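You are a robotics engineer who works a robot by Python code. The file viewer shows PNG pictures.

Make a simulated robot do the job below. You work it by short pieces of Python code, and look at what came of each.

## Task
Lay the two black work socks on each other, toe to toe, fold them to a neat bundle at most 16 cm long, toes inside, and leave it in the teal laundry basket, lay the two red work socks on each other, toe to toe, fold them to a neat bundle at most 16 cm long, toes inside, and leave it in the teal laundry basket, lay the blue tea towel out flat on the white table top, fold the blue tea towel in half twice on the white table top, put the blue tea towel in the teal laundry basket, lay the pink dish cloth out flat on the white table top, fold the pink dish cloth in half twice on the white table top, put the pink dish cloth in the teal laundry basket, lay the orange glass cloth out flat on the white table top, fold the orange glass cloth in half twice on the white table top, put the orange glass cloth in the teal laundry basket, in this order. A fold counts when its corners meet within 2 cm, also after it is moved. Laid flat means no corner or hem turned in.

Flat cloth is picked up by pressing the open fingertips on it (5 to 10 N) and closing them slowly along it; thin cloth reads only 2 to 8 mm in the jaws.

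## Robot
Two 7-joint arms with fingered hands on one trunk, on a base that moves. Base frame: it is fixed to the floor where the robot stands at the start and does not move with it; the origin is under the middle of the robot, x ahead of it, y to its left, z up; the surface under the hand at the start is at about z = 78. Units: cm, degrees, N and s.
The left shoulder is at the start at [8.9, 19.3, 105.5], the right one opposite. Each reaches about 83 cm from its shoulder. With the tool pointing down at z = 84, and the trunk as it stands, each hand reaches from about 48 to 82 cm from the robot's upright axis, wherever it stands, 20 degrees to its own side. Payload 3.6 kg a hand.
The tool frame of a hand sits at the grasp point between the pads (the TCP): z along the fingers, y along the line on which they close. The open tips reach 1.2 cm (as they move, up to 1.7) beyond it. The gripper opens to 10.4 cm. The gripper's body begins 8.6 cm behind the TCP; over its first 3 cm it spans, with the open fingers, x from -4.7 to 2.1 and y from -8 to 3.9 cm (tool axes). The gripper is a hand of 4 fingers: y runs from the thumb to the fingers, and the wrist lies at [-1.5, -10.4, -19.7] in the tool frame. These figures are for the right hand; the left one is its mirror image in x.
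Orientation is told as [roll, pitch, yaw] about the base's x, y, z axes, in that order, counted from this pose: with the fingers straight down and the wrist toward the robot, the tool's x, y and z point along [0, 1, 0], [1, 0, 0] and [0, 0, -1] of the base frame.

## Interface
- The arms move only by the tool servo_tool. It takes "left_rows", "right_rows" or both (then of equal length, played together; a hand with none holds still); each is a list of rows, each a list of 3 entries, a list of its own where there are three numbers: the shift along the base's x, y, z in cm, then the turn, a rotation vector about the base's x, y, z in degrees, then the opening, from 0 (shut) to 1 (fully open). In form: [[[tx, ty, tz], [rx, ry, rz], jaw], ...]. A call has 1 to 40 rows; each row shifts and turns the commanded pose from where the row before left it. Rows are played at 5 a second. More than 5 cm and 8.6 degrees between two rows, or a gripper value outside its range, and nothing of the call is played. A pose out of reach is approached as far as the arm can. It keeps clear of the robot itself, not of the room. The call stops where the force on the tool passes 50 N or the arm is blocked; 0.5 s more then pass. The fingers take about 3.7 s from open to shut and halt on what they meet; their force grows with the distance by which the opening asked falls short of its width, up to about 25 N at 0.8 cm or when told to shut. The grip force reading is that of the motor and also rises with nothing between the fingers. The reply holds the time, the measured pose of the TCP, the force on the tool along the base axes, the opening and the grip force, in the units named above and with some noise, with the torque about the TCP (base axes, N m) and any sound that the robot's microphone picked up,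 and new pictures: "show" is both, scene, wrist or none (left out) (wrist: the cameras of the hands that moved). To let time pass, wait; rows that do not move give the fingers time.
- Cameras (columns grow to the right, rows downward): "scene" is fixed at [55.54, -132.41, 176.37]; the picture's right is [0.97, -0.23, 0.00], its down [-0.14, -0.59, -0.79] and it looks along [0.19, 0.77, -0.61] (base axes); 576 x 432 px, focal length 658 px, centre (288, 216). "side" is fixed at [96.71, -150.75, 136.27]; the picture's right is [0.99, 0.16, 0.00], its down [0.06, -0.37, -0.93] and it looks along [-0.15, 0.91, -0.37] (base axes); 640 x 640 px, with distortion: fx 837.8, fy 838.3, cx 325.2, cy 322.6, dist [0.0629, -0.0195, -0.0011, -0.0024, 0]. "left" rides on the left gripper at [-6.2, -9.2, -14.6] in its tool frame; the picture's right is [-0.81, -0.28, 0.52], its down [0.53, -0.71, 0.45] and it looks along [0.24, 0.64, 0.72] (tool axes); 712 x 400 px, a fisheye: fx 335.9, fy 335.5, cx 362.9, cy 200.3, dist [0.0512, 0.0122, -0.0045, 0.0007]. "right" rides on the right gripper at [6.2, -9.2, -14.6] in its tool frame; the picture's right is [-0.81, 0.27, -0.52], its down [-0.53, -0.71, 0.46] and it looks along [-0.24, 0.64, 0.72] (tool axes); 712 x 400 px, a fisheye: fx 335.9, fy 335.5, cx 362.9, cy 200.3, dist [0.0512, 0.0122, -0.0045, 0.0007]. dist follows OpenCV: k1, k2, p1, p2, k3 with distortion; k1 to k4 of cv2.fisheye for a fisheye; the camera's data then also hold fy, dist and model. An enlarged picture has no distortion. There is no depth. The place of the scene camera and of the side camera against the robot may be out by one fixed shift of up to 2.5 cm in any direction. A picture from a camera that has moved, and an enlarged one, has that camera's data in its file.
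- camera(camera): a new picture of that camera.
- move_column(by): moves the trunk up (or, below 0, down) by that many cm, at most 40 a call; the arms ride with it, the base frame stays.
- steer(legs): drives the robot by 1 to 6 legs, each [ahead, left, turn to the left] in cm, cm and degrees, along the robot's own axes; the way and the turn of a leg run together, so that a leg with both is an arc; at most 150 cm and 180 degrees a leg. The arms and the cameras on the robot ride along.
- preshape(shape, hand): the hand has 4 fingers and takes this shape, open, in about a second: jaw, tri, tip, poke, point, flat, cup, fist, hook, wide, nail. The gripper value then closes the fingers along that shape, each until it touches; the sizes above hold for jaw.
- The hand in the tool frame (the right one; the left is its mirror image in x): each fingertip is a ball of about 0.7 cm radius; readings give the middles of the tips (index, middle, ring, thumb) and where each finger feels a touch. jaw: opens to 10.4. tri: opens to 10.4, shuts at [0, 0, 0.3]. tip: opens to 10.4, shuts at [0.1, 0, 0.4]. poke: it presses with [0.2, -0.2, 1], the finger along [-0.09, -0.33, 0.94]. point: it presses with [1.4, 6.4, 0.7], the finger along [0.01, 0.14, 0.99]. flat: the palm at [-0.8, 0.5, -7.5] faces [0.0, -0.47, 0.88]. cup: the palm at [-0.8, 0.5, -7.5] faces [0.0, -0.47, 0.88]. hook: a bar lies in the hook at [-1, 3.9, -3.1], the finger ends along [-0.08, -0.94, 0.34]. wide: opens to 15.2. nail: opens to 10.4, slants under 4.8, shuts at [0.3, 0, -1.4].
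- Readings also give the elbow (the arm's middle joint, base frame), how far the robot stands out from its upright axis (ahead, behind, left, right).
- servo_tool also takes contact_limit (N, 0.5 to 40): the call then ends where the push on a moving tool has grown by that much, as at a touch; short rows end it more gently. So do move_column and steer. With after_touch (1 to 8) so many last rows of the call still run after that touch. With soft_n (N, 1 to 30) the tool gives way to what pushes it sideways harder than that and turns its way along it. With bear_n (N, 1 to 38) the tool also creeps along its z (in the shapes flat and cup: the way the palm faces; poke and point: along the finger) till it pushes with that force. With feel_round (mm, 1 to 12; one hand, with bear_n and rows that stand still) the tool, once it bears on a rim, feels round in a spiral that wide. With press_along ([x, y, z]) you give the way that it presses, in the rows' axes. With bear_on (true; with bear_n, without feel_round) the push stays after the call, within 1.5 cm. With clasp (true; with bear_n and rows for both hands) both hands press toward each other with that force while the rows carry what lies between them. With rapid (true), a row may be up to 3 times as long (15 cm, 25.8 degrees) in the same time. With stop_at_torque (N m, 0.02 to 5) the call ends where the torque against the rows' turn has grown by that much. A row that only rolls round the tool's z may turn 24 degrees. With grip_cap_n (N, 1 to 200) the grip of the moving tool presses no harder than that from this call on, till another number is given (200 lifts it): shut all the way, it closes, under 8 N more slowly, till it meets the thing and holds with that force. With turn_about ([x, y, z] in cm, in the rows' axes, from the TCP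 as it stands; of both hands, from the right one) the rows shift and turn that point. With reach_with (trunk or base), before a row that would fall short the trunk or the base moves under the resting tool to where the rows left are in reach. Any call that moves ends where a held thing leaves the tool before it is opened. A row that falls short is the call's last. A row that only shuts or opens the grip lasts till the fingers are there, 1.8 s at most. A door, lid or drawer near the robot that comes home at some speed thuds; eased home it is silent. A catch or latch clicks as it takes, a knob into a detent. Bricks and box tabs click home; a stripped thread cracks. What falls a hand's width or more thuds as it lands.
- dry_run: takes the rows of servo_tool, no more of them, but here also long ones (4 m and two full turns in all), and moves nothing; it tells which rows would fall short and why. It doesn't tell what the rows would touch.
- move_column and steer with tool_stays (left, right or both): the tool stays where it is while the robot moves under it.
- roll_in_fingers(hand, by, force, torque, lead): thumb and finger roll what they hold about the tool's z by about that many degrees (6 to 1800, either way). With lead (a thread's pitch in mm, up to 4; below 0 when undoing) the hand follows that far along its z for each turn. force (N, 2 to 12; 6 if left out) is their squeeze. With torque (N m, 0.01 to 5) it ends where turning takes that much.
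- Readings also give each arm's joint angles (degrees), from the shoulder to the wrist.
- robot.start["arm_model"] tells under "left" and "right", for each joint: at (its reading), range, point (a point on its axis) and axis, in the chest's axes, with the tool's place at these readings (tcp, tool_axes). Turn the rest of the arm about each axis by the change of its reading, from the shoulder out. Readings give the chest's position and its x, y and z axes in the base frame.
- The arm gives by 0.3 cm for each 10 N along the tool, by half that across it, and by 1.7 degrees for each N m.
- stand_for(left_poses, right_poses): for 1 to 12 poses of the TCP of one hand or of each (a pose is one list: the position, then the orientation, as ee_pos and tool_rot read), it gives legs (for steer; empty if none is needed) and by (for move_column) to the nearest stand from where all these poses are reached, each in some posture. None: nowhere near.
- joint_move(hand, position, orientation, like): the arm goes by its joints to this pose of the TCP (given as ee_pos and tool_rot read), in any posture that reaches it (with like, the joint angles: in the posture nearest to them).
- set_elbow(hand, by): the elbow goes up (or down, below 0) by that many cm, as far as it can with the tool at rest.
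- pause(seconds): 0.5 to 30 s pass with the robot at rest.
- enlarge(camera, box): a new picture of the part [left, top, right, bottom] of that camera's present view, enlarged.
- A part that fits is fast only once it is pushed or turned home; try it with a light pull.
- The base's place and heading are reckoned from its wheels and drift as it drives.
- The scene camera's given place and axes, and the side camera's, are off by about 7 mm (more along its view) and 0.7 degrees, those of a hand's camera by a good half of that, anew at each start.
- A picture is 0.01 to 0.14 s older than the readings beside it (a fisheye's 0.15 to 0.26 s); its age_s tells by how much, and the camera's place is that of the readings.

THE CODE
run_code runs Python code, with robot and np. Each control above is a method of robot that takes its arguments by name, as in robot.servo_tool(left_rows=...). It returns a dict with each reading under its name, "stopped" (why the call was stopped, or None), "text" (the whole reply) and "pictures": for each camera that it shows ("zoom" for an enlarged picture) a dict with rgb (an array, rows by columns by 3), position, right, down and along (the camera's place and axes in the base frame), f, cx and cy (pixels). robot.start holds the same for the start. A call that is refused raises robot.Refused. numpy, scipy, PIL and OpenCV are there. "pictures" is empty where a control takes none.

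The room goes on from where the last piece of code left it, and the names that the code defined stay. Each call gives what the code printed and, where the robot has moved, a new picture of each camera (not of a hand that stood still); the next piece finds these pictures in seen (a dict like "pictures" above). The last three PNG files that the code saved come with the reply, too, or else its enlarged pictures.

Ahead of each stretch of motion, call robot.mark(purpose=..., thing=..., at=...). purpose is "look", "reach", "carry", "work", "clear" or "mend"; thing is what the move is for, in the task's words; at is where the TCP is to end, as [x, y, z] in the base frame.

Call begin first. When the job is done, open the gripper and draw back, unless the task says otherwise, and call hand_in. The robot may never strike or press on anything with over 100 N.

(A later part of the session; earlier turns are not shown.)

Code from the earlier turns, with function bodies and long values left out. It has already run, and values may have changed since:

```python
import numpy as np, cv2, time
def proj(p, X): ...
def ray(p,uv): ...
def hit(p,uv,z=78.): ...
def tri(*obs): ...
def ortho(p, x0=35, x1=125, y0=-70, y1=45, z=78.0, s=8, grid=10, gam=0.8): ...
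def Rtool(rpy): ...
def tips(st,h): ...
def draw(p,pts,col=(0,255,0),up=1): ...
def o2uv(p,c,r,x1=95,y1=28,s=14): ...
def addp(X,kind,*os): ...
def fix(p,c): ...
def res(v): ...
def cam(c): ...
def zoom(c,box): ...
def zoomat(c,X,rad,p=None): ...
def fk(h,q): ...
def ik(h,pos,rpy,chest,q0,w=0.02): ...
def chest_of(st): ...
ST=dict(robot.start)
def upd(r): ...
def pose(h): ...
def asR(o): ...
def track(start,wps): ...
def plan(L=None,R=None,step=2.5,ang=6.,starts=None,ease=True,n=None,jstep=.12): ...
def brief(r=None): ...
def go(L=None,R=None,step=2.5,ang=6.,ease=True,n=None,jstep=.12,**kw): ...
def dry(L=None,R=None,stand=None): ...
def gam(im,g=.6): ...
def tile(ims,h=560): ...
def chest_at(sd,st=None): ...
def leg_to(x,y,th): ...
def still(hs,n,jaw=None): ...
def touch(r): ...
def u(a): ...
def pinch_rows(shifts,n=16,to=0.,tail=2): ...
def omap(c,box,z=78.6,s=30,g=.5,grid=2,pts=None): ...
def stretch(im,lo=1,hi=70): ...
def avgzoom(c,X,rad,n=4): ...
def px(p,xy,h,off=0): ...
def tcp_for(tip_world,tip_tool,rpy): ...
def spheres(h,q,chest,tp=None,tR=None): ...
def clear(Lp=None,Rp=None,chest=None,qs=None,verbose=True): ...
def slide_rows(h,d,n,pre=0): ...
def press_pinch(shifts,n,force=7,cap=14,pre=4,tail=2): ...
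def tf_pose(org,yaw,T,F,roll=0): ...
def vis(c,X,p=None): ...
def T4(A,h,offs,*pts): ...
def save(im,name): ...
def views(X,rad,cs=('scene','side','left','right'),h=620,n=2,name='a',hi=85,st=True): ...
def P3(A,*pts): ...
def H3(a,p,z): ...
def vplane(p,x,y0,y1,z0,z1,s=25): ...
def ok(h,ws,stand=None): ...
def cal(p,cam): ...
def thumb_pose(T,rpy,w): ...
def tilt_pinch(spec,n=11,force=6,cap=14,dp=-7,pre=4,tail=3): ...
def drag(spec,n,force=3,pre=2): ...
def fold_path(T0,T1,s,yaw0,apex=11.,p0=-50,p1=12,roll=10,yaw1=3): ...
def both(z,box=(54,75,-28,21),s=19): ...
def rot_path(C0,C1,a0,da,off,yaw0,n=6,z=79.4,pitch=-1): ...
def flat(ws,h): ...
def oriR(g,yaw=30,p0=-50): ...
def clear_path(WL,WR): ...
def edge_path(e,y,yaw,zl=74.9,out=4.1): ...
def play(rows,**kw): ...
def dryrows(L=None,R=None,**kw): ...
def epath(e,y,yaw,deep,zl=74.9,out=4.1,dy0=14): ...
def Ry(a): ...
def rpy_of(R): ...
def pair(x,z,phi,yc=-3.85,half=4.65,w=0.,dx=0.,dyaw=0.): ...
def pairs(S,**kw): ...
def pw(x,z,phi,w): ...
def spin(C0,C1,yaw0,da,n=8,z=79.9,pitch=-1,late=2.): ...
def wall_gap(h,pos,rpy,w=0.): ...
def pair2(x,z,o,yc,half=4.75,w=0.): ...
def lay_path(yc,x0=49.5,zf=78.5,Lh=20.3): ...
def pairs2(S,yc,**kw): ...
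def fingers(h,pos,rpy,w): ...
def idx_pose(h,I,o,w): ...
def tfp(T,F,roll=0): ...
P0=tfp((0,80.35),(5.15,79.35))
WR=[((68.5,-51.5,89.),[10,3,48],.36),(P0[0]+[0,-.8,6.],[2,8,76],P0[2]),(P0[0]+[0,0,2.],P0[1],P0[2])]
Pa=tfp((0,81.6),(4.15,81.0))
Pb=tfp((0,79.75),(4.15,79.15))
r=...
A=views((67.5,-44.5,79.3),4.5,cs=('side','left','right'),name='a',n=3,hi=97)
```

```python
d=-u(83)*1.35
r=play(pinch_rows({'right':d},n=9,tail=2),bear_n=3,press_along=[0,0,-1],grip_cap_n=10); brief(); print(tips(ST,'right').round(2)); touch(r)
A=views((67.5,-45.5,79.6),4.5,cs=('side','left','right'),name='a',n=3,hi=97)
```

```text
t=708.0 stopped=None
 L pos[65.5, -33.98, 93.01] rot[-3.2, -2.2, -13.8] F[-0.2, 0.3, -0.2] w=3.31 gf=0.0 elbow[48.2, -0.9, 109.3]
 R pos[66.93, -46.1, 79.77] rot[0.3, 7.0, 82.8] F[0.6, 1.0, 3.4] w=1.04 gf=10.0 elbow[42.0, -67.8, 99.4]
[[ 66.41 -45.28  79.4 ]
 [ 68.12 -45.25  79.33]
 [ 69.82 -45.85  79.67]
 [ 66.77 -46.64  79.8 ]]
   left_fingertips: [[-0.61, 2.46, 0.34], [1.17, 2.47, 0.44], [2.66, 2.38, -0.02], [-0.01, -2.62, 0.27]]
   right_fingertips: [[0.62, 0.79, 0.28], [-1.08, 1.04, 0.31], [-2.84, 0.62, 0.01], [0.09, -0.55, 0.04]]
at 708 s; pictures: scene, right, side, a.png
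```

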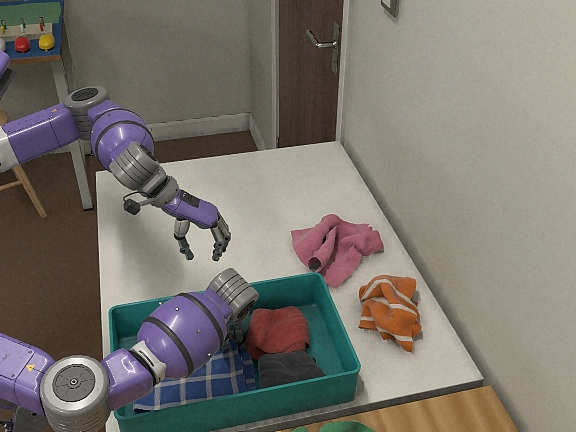

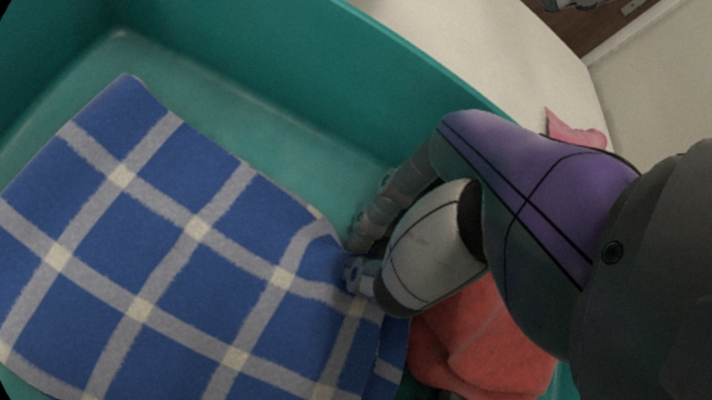

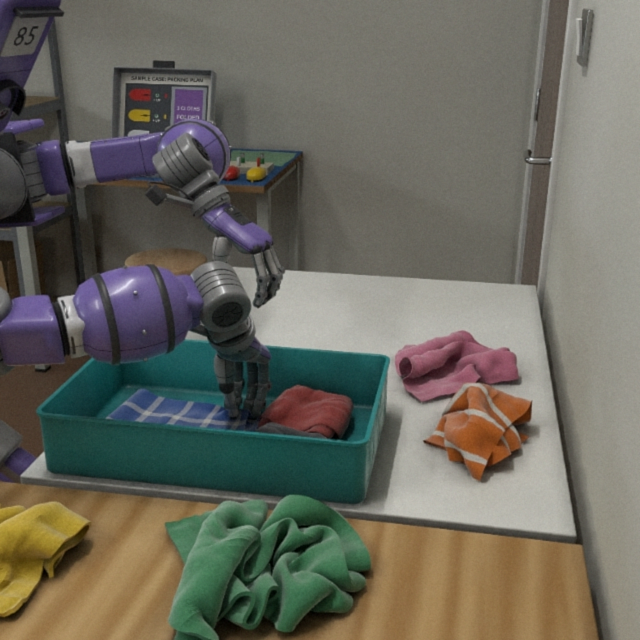

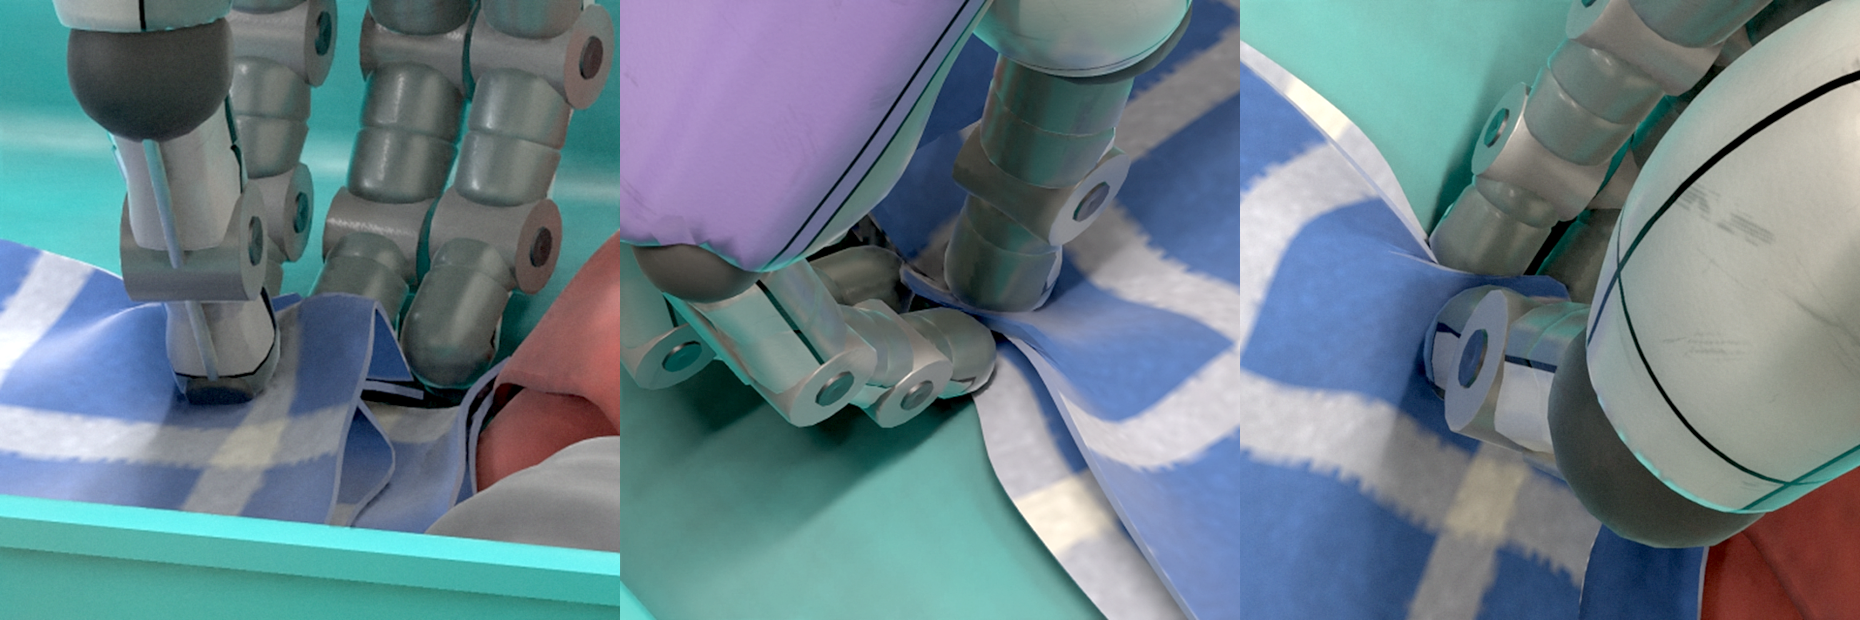

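```python
p=np.array(ST['right_ee_pos'])
r=go(None,[(p+[0,0,.8],None,None),(p+[.1,0,1.7],None,None)],step=.4); touch(r)
A=views((67.5,-45.5,80),4.5,cs=('side','left','right'),name='a',n=3,hi=97)
```

```text
t=709.7 stopped=None
 L pos[65.52, -34.0, 93.01] rot[-3.2, -2.2, -13.9] F[-0.3, 0.2, -0.3] w=3.31 gf=0.0 elbow[48.2, -0.9, 109.3]
 R pos[67.0, -46.15, 81.31] rot[0.3, 7.1, 82.8] F[-0.1, 0.0, 0.4] w=1.04 gf=10.3 elbow[42.2, -67.9, 100.0]
   left_fingertips: [[-0.61, 2.46, 0.34], [1.17, 2.47, 0.44], [2.66, 2.38, -0.02], [-0.01, -2.62, 0.27]]
   right_fingertips: [[0.62, 0.79, 0.28], [-1.11, 0.86, 0.22], [-2.84, 0.62, 0.01], [0.09, -0.55, 0.04]]
at 710 s; pictures: scene, right, side, a.png
```

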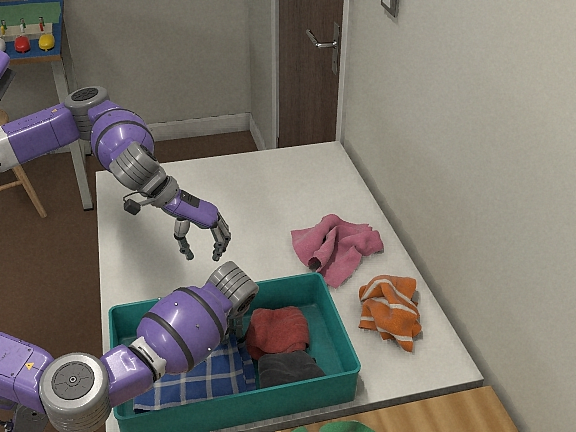

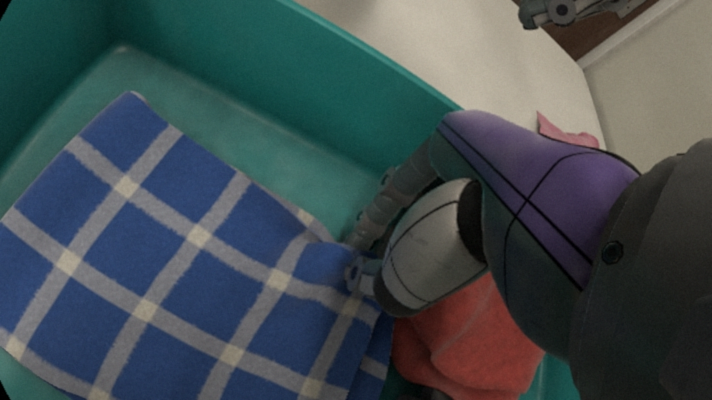

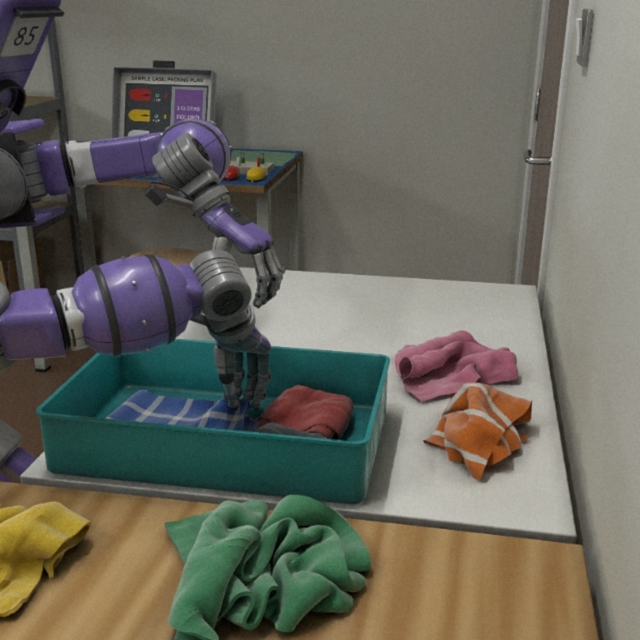

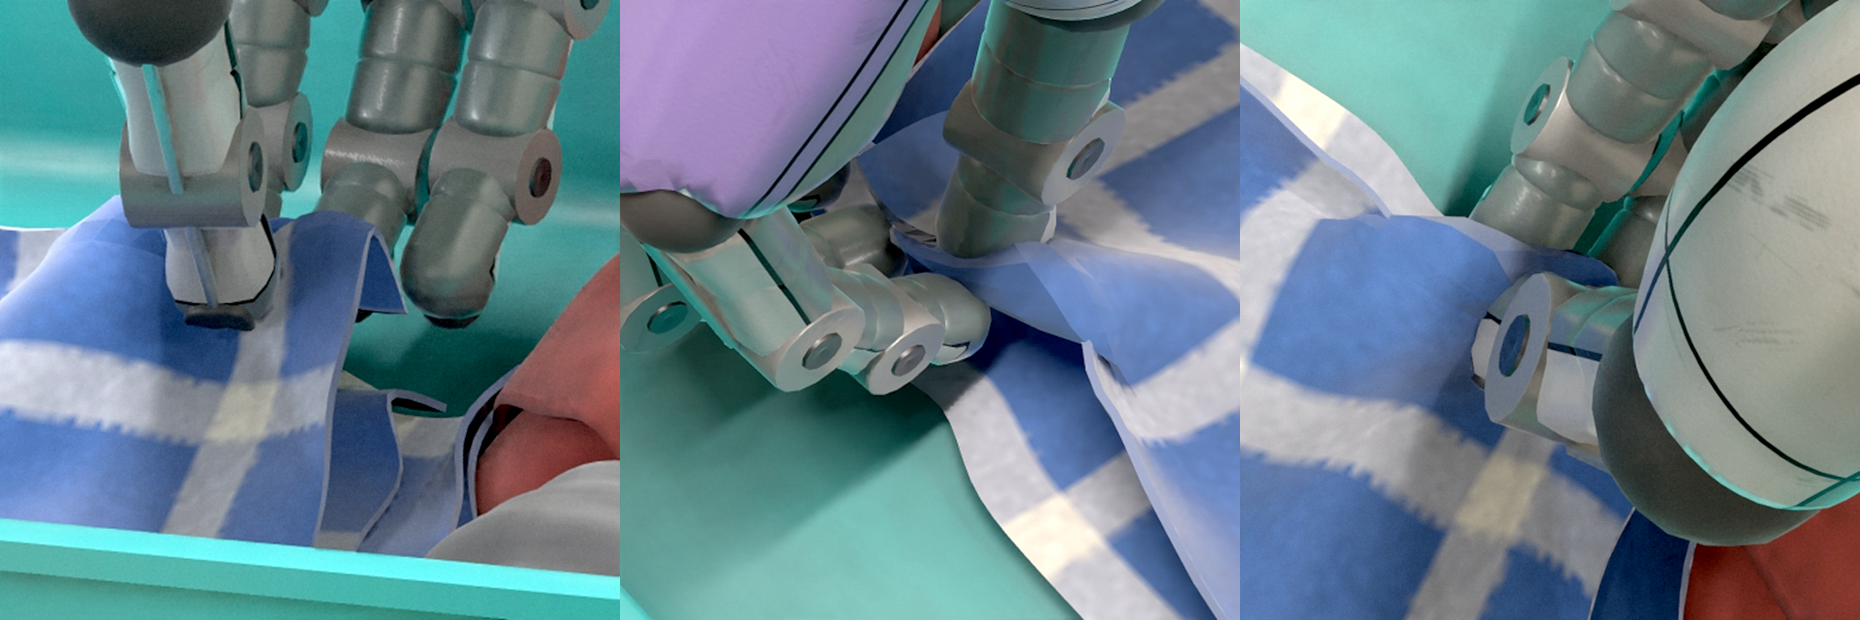

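```python
A=views((70.3,-45.5,79.6),2.8,cs=('scene','side','left','right'),name='a',n=5,hi=95)
save(omap('scene',(60,76,-60,-40),z=79.3,s=45,g=.6),'c')
```

```text
at 710 s; pictures: a.png, c.png
```

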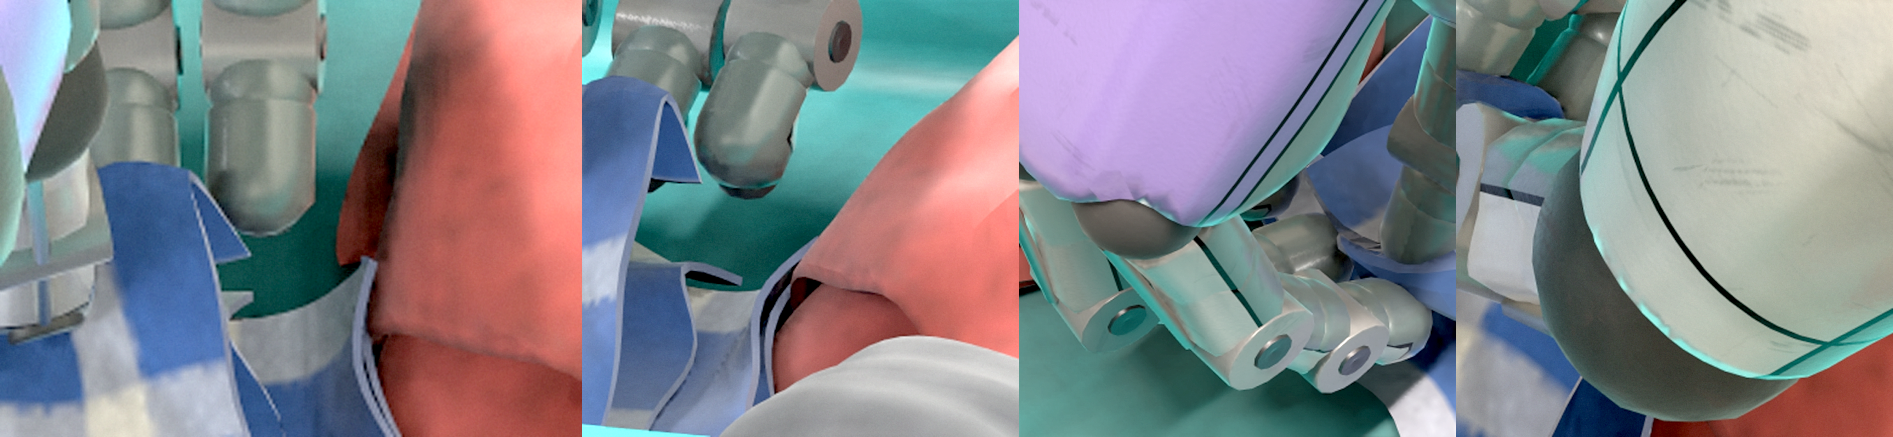

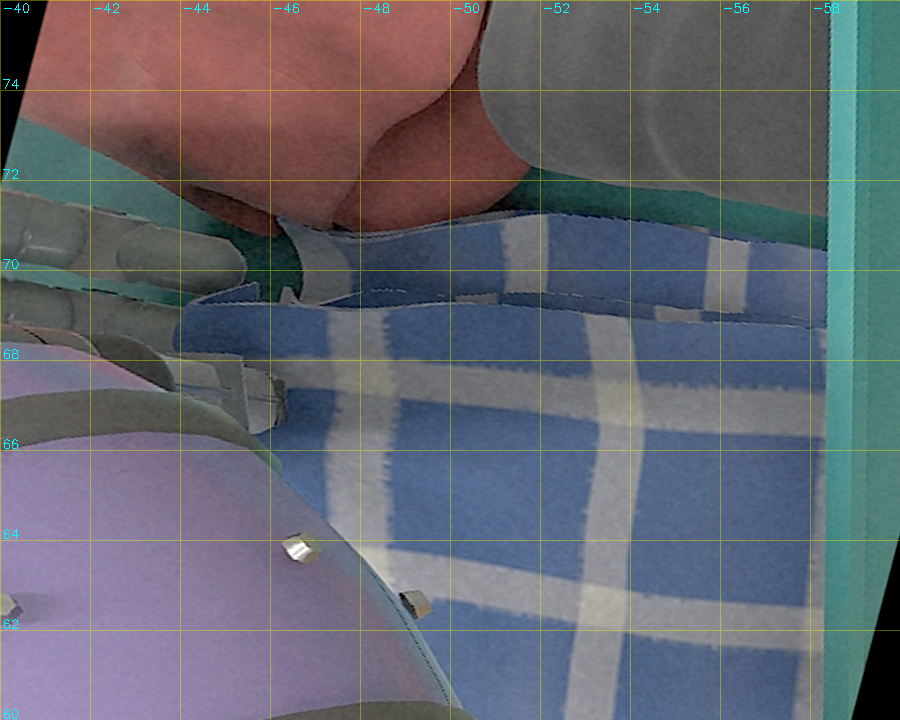

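```python
print('c1',P3(A,(250,255),(700,180)),'c2',P3(A,(252,292),(742,281)),'c3',P3(A,(368,259),(812,242)),'ringtip',P3(A,(262,185),(744,140)),tips(ST,'right')[2].round(2))
for z in (78.6,79,79.5,80,80.5): print(z,H3(A[0],(252,292),z),H3(A[0],(368,259),z),H3(A[0],(270,318),z))
A=views((70.,-45.8,79.6),2.,cs=('scene','side'),name='a',n=8,hi=95,h=800)
```

```text
c1 (array([ 69.45, -47.28,  81.03]), [0.04, 0.04]) c2 (array([ 69.64, -45.94,  78.82]), [0.06, 0.06]) c3 (array([ 70.91, -46.9 ,  80.06]), [0.1, 0.1]) ringtip (array([ 69.8 , -46.33,  81.16]), [0.03, 0.03]) [ 69.89 -45.9   81.21]
78.6 [ 69.72 -45.69  78.6 ] [ 71.2  -45.52  78.6 ] [ 69.85 -46.15  78.6 ]
79 [ 69.66 -46.04  79.  ] [ 71.14 -45.88  79.  ] [ 69.79 -46.5   79.  ]
79.5 [ 69.59 -46.48  79.5 ] [ 71.07 -46.32  79.5 ] [ 69.72 -46.94  79.5 ]
80 [ 69.53 -46.92  80.  ] [ 70.99 -46.76  80.  ] [ 69.66 -47.38  80.  ]
80.5 [ 69.46 -47.36  80.5 ] [ 70.92 -47.2   80.5 ] [ 69.59 -47.81  80.5 ]
at 710 s; pictures: a.png
```

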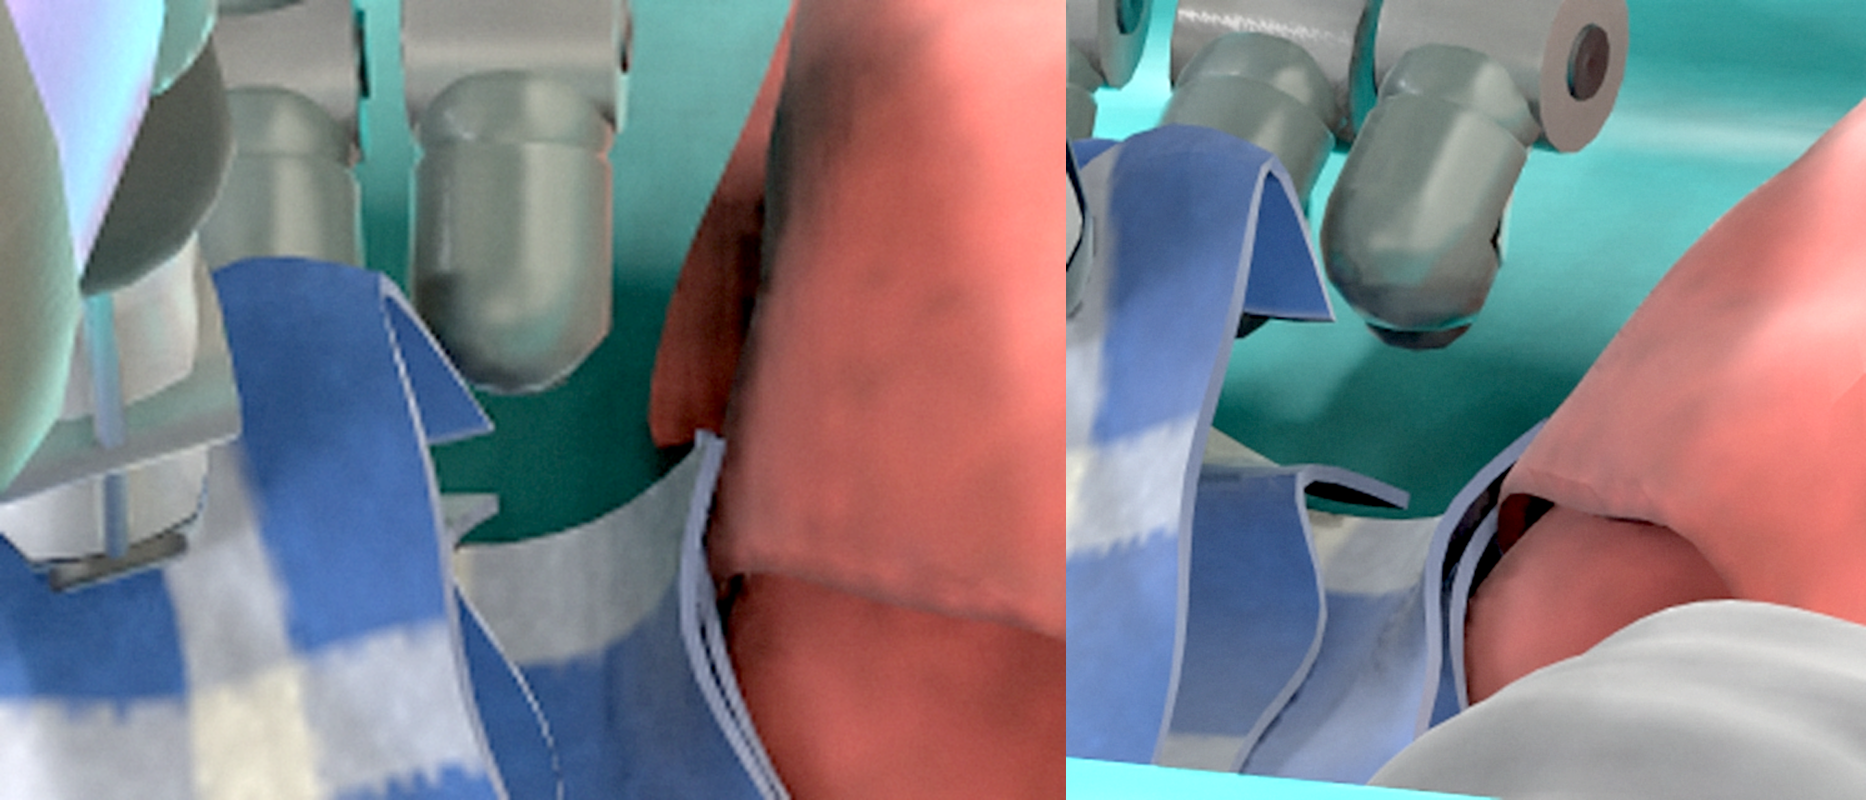

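```python
A=views((52.5,-43,79.5),4.5,cs=('side','left','right'),name='a',n=4,hi=95)
B=views((61,-44,79.2),5,cs=('left','right'),name='b',n=3,hi=95,h=800)
save(both(79.0,box=(46,74,-62,-38),s=34),'c')
```

```text
at 710 s; pictures: a.png, b.png, c.png
```

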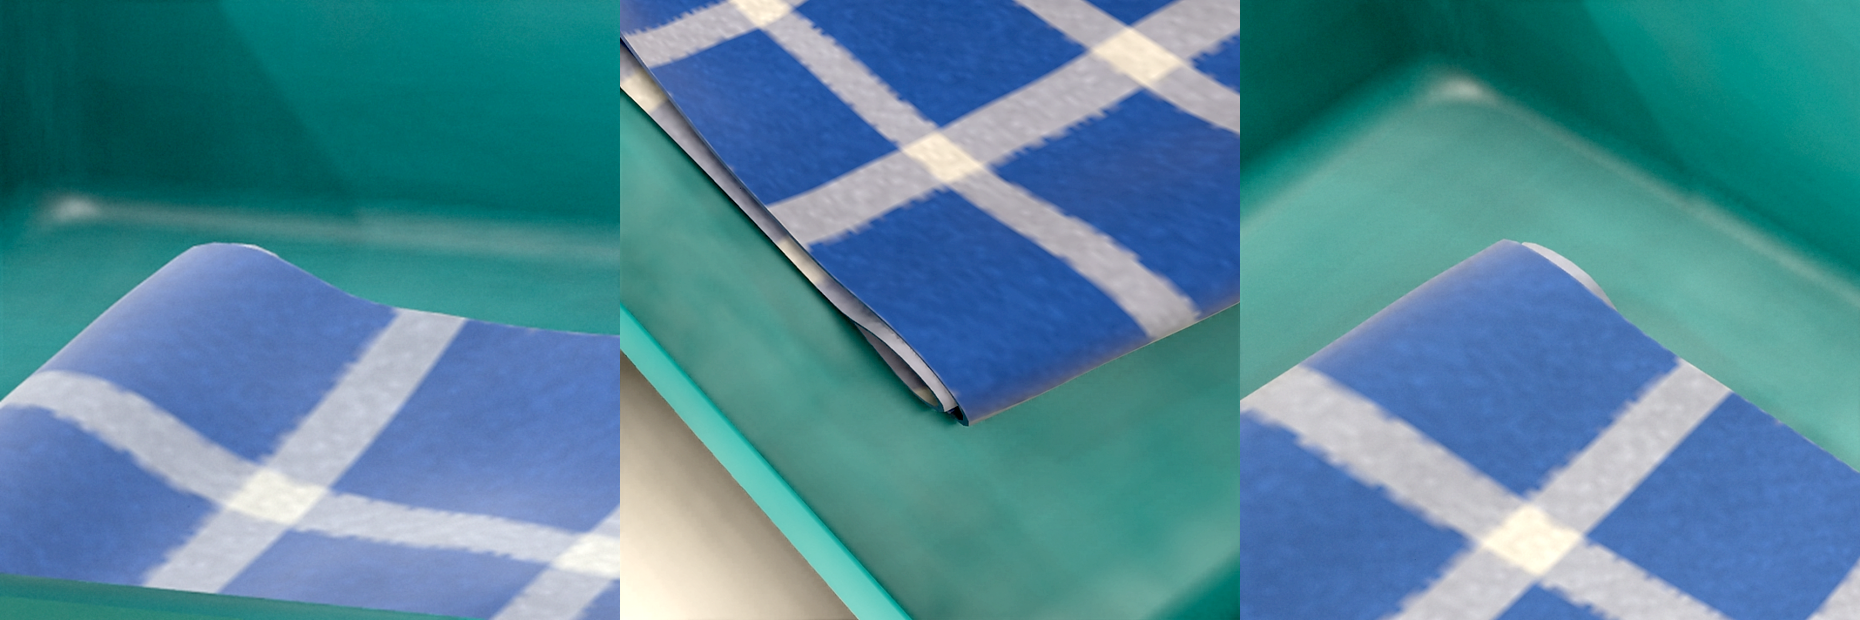

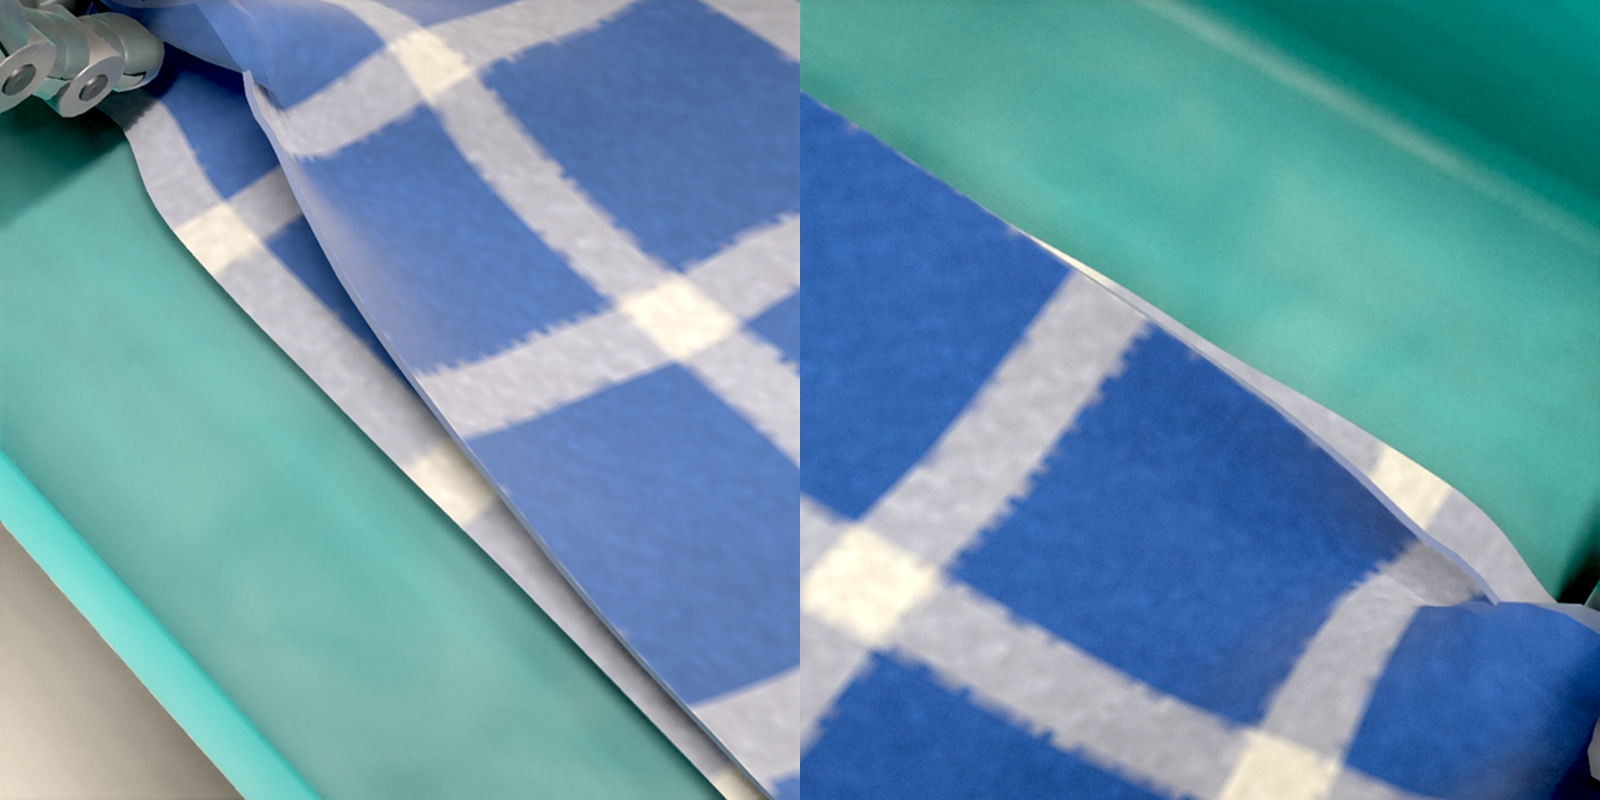

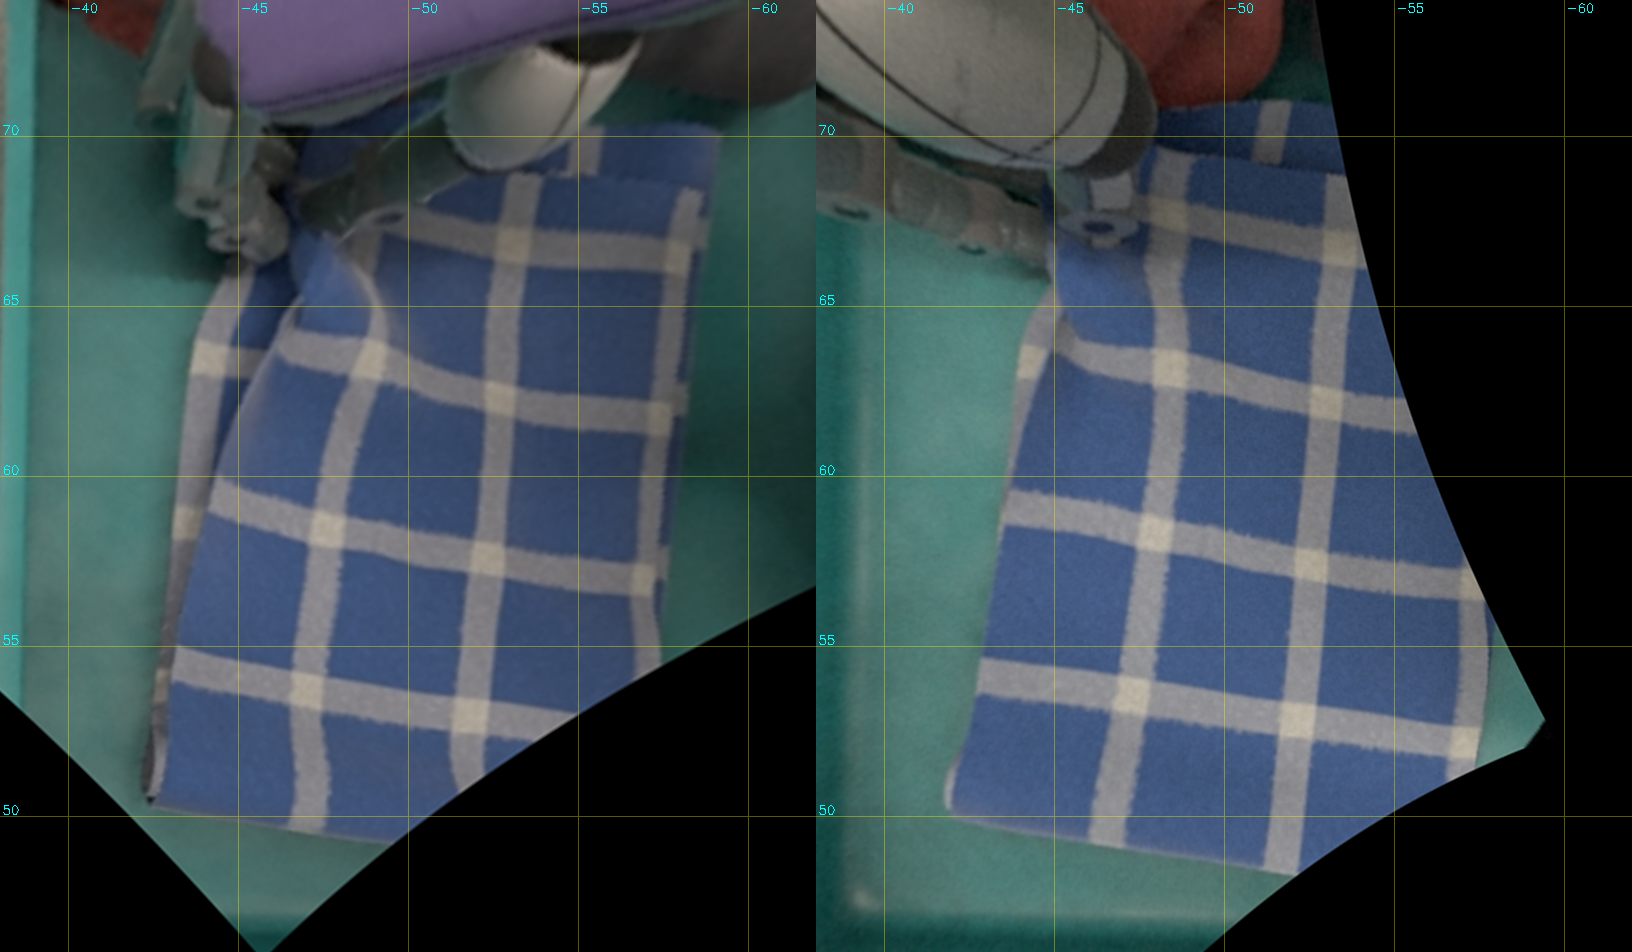

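```python
org=(66.1,-47.9); yw=76
Pa=tfp((0,81.0),(4.3,80.9),roll=3); Pb=tfp((0,79.85),(4.5,79.62),roll=3)
print(Pb,fingers('right',Pb[0],Pb[1],3.1).tolist(),wall_gap('right',Pb[0],Pb[1],3.1))
p=np.array(ST['right_ee_pos'])
r=go(None,[(p+[.4,-.3,-.3],None,None)],step=.4)
r=go(None,[Pa,Pb],step=.5,ang=3.,jstep=.05); touch(r)
r=play(still(['right'],3),bear_n=3,press_along=[0,0,-1]); brief(); print(tips(ST,'right').round(2)); touch(r)
A=views((67.5,-45.8,79.5),4.5,cs=('scene','side','left','right'),name='a',n=3,hi=97)
```

```text
(array([ 66.66491397, -45.70997074,  80.08432642]), [3, np.float64(1.9086411202313627), 76], 0.3019975066111734) [[66.6, -43.4, 79.6], [68.3, -43.8, 79.6], [69.9, -44.1, 79.9], [66.1, -48.0, 79.9], [70.8, -42.6, 83.2]] (2.6, 'indexknuckle', 'y1')
t=710.5 stopped=None
 L pos[65.52, -34.0, 93.01] rot[-3.2, -2.2, -13.8] F[-0.2, 0.2, -0.2] w=3.31 gf=0.0 elbow[48.2, -0.9, 109.3]
 R pos[67.38, -46.5, 80.99] rot[0.3, 7.1, 82.8] F[0.0, 0.1, 0.7] w=1.04 gf=10.1 elbow[42.3, -67.7, 99.9]
t=712.8 stopped=None
 L pos[65.52, -33.99, 93.0] rot[-3.2, -2.2, -13.8] F[-0.2, 0.2, -0.2] w=3.31 gf=0.0 elbow[48.2, -0.9, 109.3]
 R pos[66.71, -45.7, 80.11] rot[2.9, 1.6, 76.3] F[0.3, -0.1, 0.5] w=2.99 gf=0.1 elbow[41.0, -68.9, 98.5]
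   left_fingertips: [[-0.61, 2.46, 0.34], [1.17, 2.47, 0.44], [2.66, 2.38, -0.02], [-0.01, -2.62, 0.27]]
   right_fingertips: [[0.6, 2.37, 0.29], [-1.12, 2.25, 0.38], [-2.83, 2.28, -0.03], [-0.03, -2.3, 0.34]]
t=713.8 stopped=None
 L pos[65.51, -34.0, 93.01] rot[-3.2, -2.2, -13.9] F[-0.2, 0.3, -0.2] w=3.31 gf=0.0 elbow[48.2, -0.9, 109.3]
 R pos[66.71, -45.7, 79.86] rot[2.9, 1.6, 76.3] F[0.1, -0.1, 2.1] w=3.01 gf=0.0 elbow[41.0, -68.9, 98.3]
[[ 66.67 -43.26  79.53]
 [ 68.31 -43.79  79.36]
 [ 70.   -44.16  79.68]
 [ 66.18 -47.95  79.58]]
   left_fingertips: [[-0.61, 2.46, 0.34], [1.17, 2.47, 0.44], [2.66, 2.38, -0.02], [-0.01, -2.62, 0.27]]
   right_fingertips: [[0.6, 2.37, 0.29], [-1.12, 2.25, 0.38], [-2.83, 2.28, -0.03], [-0.03, -2.3, 0.34]]
at 714 s; pictures: scene, right, side, a.png
```

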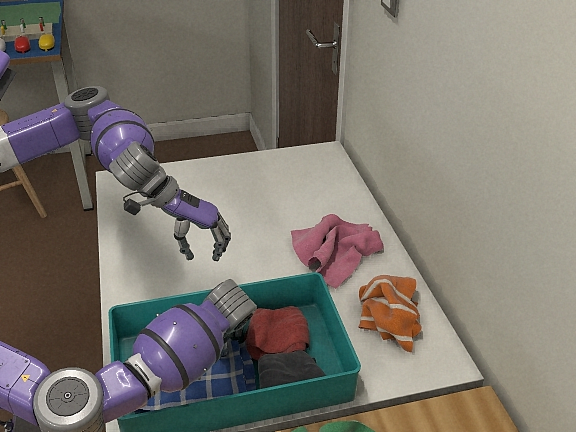

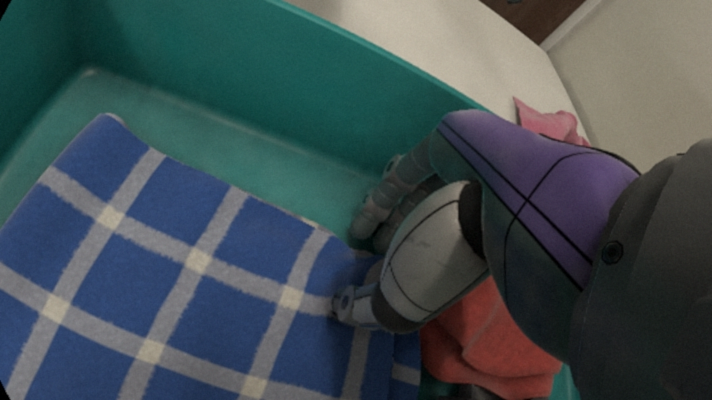

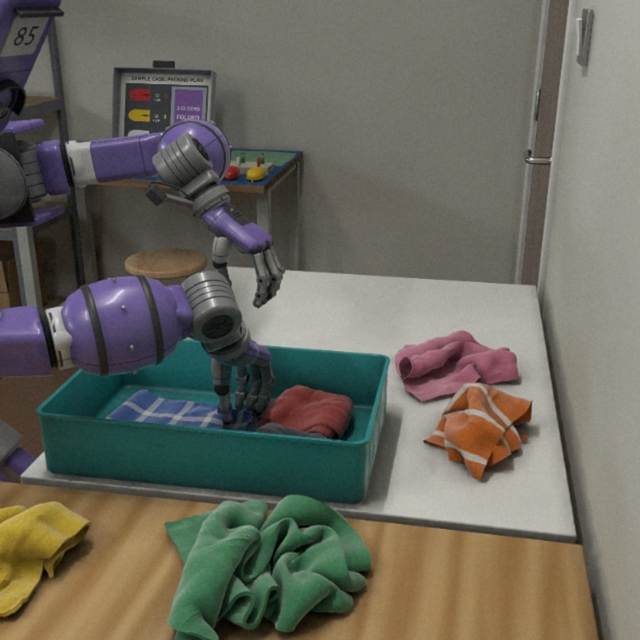

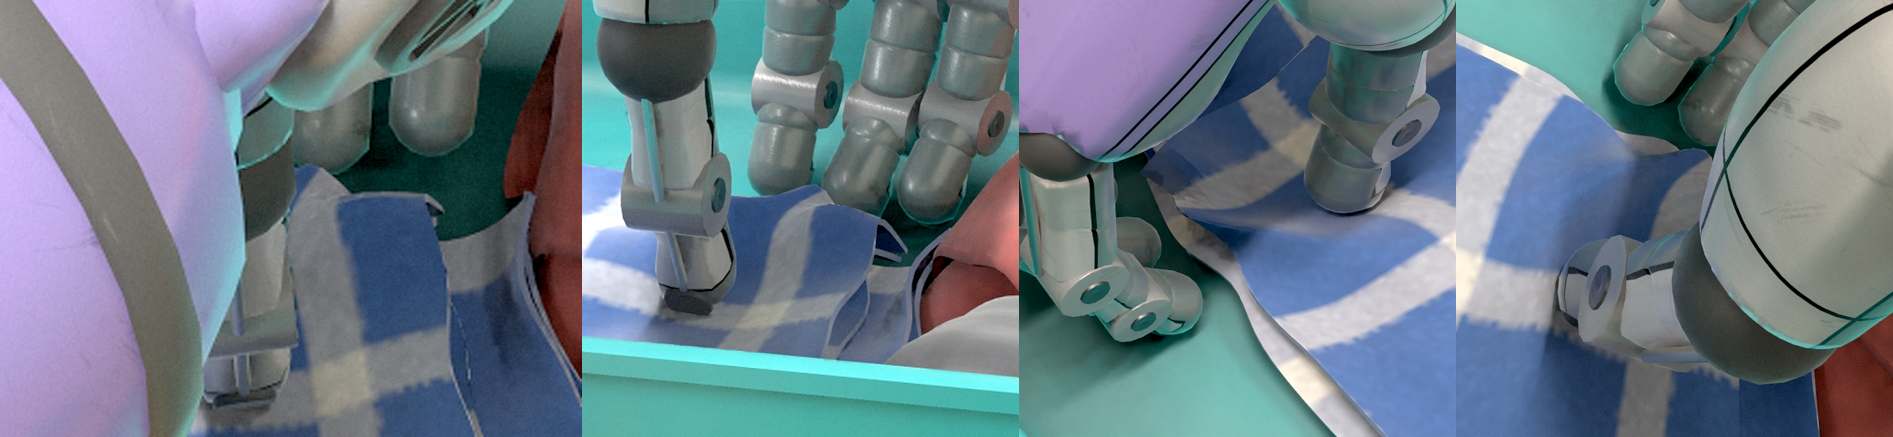

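```python
org=(66.15,-47.85)
WR=[tfp((0,79.52),F,roll=2) for F in [(4.1,79.25),(3.65,79.2),(3.2,79.2),(2.75,79.2),(2.3,79.3),(1.85,79.42),(1.36,79.5)]]
WR[-1]=(WR[-1][0],WR[-1][1],0.)
r=go(None,WR,n=9,ease=False,grip_cap_n=12); r=play(still(['right'],2,0.)); brief(); print(tips(ST,'right').round(2)); touch(r)
A=views((67.5,-46.8,79.8),4.5,cs=('side','left','right'),name='a',n=3,hi=97)
```

```text
t=716.1 stopped=None
 L pos[65.51, -33.99, 93.01] rot[-3.2, -2.2, -13.8] F[-0.2, 0.3, -0.3] w=3.31 gf=0.0 elbow[48.2, -0.9, 109.3]
 R pos[66.3, -47.21, 79.82] rot[1.8, -1.3, 75.9] F[0.4, 0.0, 1.4] w=0.92 gf=12.2 elbow[39.5, -70.5, 97.8]
t=717.1 stopped=None
 L pos[65.51, -33.99, 93.01] rot[-3.2, -2.2, -13.9] F[-0.1, 0.1, -0.2] w=3.31 gf=0.1 elbow[48.2, -0.9, 109.3]
 R pos[66.3, -47.18, 79.84] rot[1.8, -1.3, 75.9] F[0.5, 0.5, 1.8] w=0.43 gf=12.4 elbow[39.5, -70.4, 97.8]
[[ 65.86 -46.18  79.53]
 [ 67.43 -46.6   79.48]
 [ 69.16 -47.34  79.65]
 [ 66.1  -47.64  79.66]]
   left_fingertips: [[-0.61, 2.46, 0.34], [1.17, 2.47, 0.44], [2.66, 2.38, -0.02], [-0.01, -2.62, 0.27]]
   right_fingertips: [[0.66, 0.86, 0.35], [-0.97, 0.83, 0.35], [-2.82, 0.54, 0.11], [0.08, -0.5, 0.17]]
at 717 s; pictures: scene, right, side, a.png
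```

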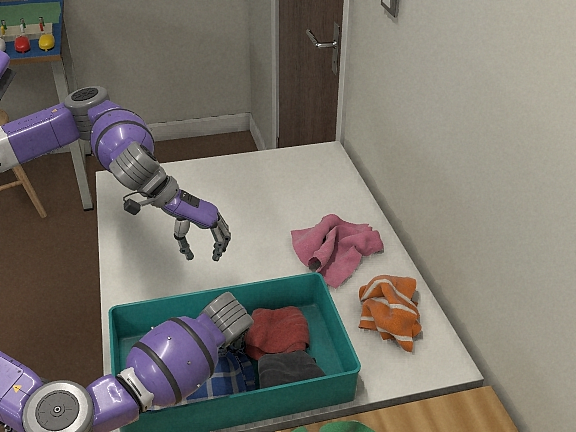

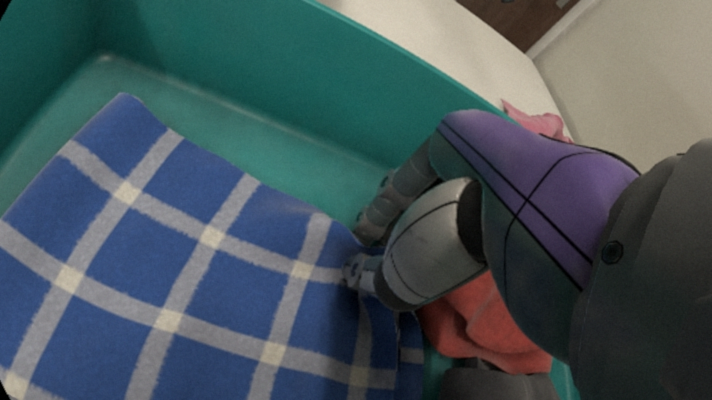

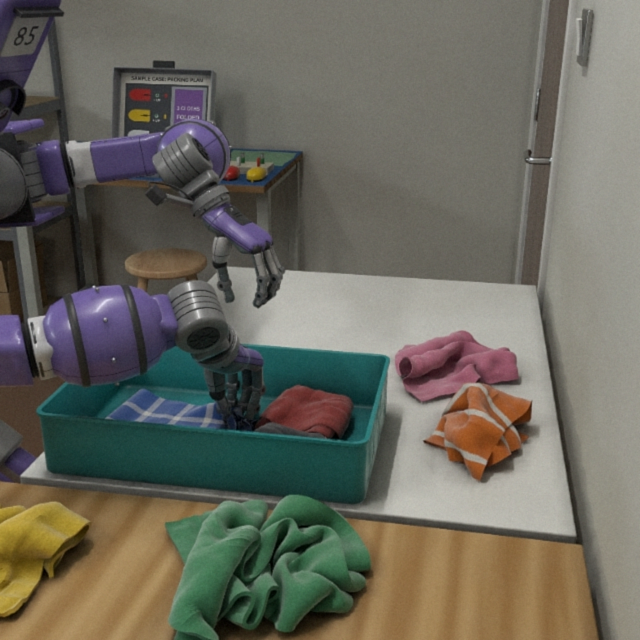

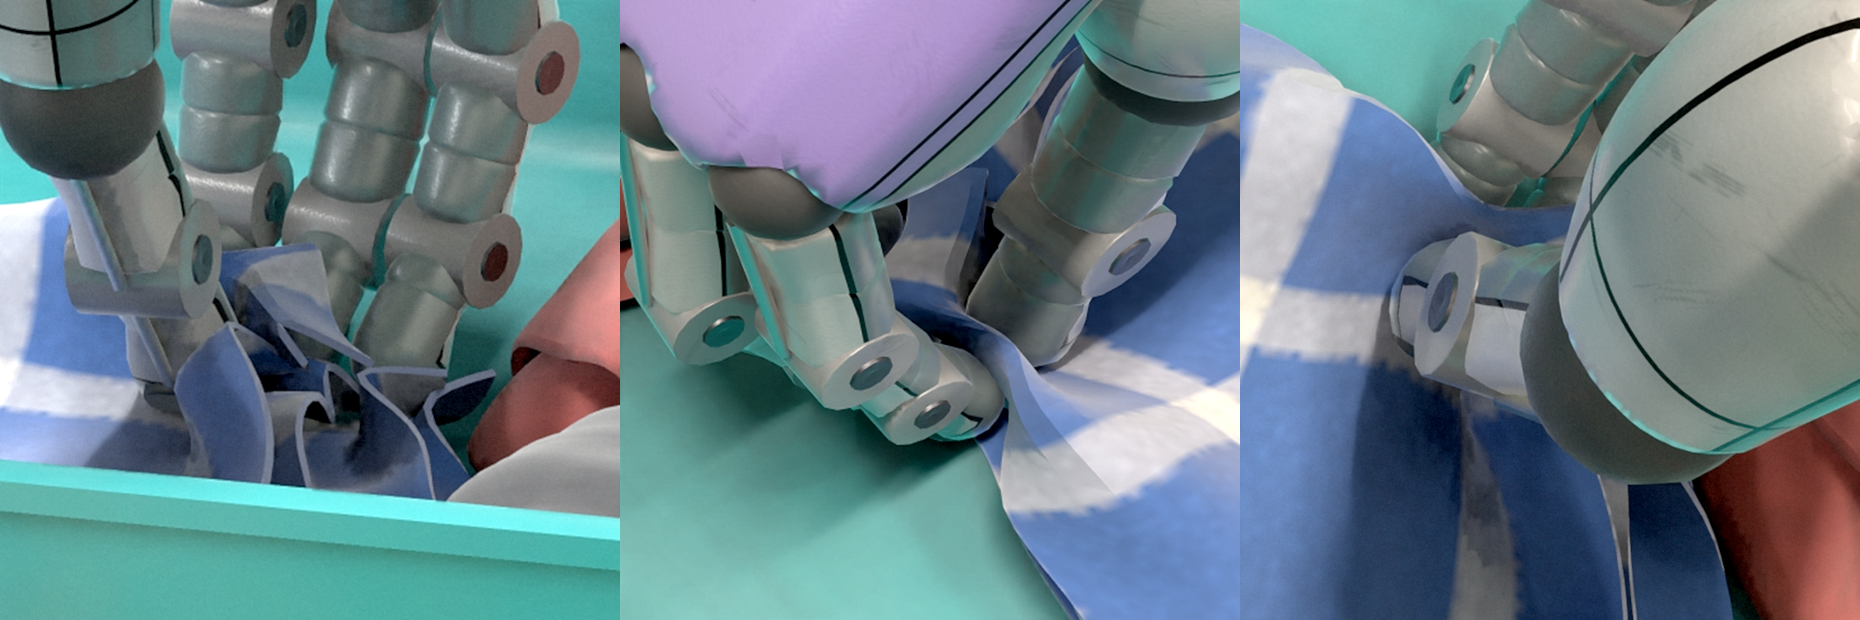

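```python
p=np.array(ST['right_ee_pos'])
r=go(None,[(p+[0,0,.8],None,None),(p+[.3,.3,2.3],None,None)],step=.45); touch(r)
A=views((68.3,-47,80),4.,cs=('scene','side','left'),name='a',n=4,hi=97)
```

```text
t=718.9 stopped=None
 L pos[65.52, -34.0, 93.01] rot[-3.2, -2.2, -13.8] F[-0.1, 0.2, -0.1] w=3.31 gf=0.1 elbow[48.2, -0.9, 109.3]
 R pos[66.67, -46.88, 82.09] rot[1.8, -1.3, 75.9] F[0.5, -0.2, 0.1] w=0.4 gf=12.2 elbow[40.0, -70.2, 98.7]
   left_fingertips: [[-0.61, 2.46, 0.34], [1.17, 2.47, 0.44], [2.66, 2.38, -0.02], [-0.01, -2.62, 0.27]]
   right_fingertips: [[0.66, 0.86, 0.35], [-1.12, 0.69, 0.29], [-2.75, 0.42, 0.15], [0.08, -0.5, 0.17]]
at 719 s; pictures: scene, right, side, a.png
```

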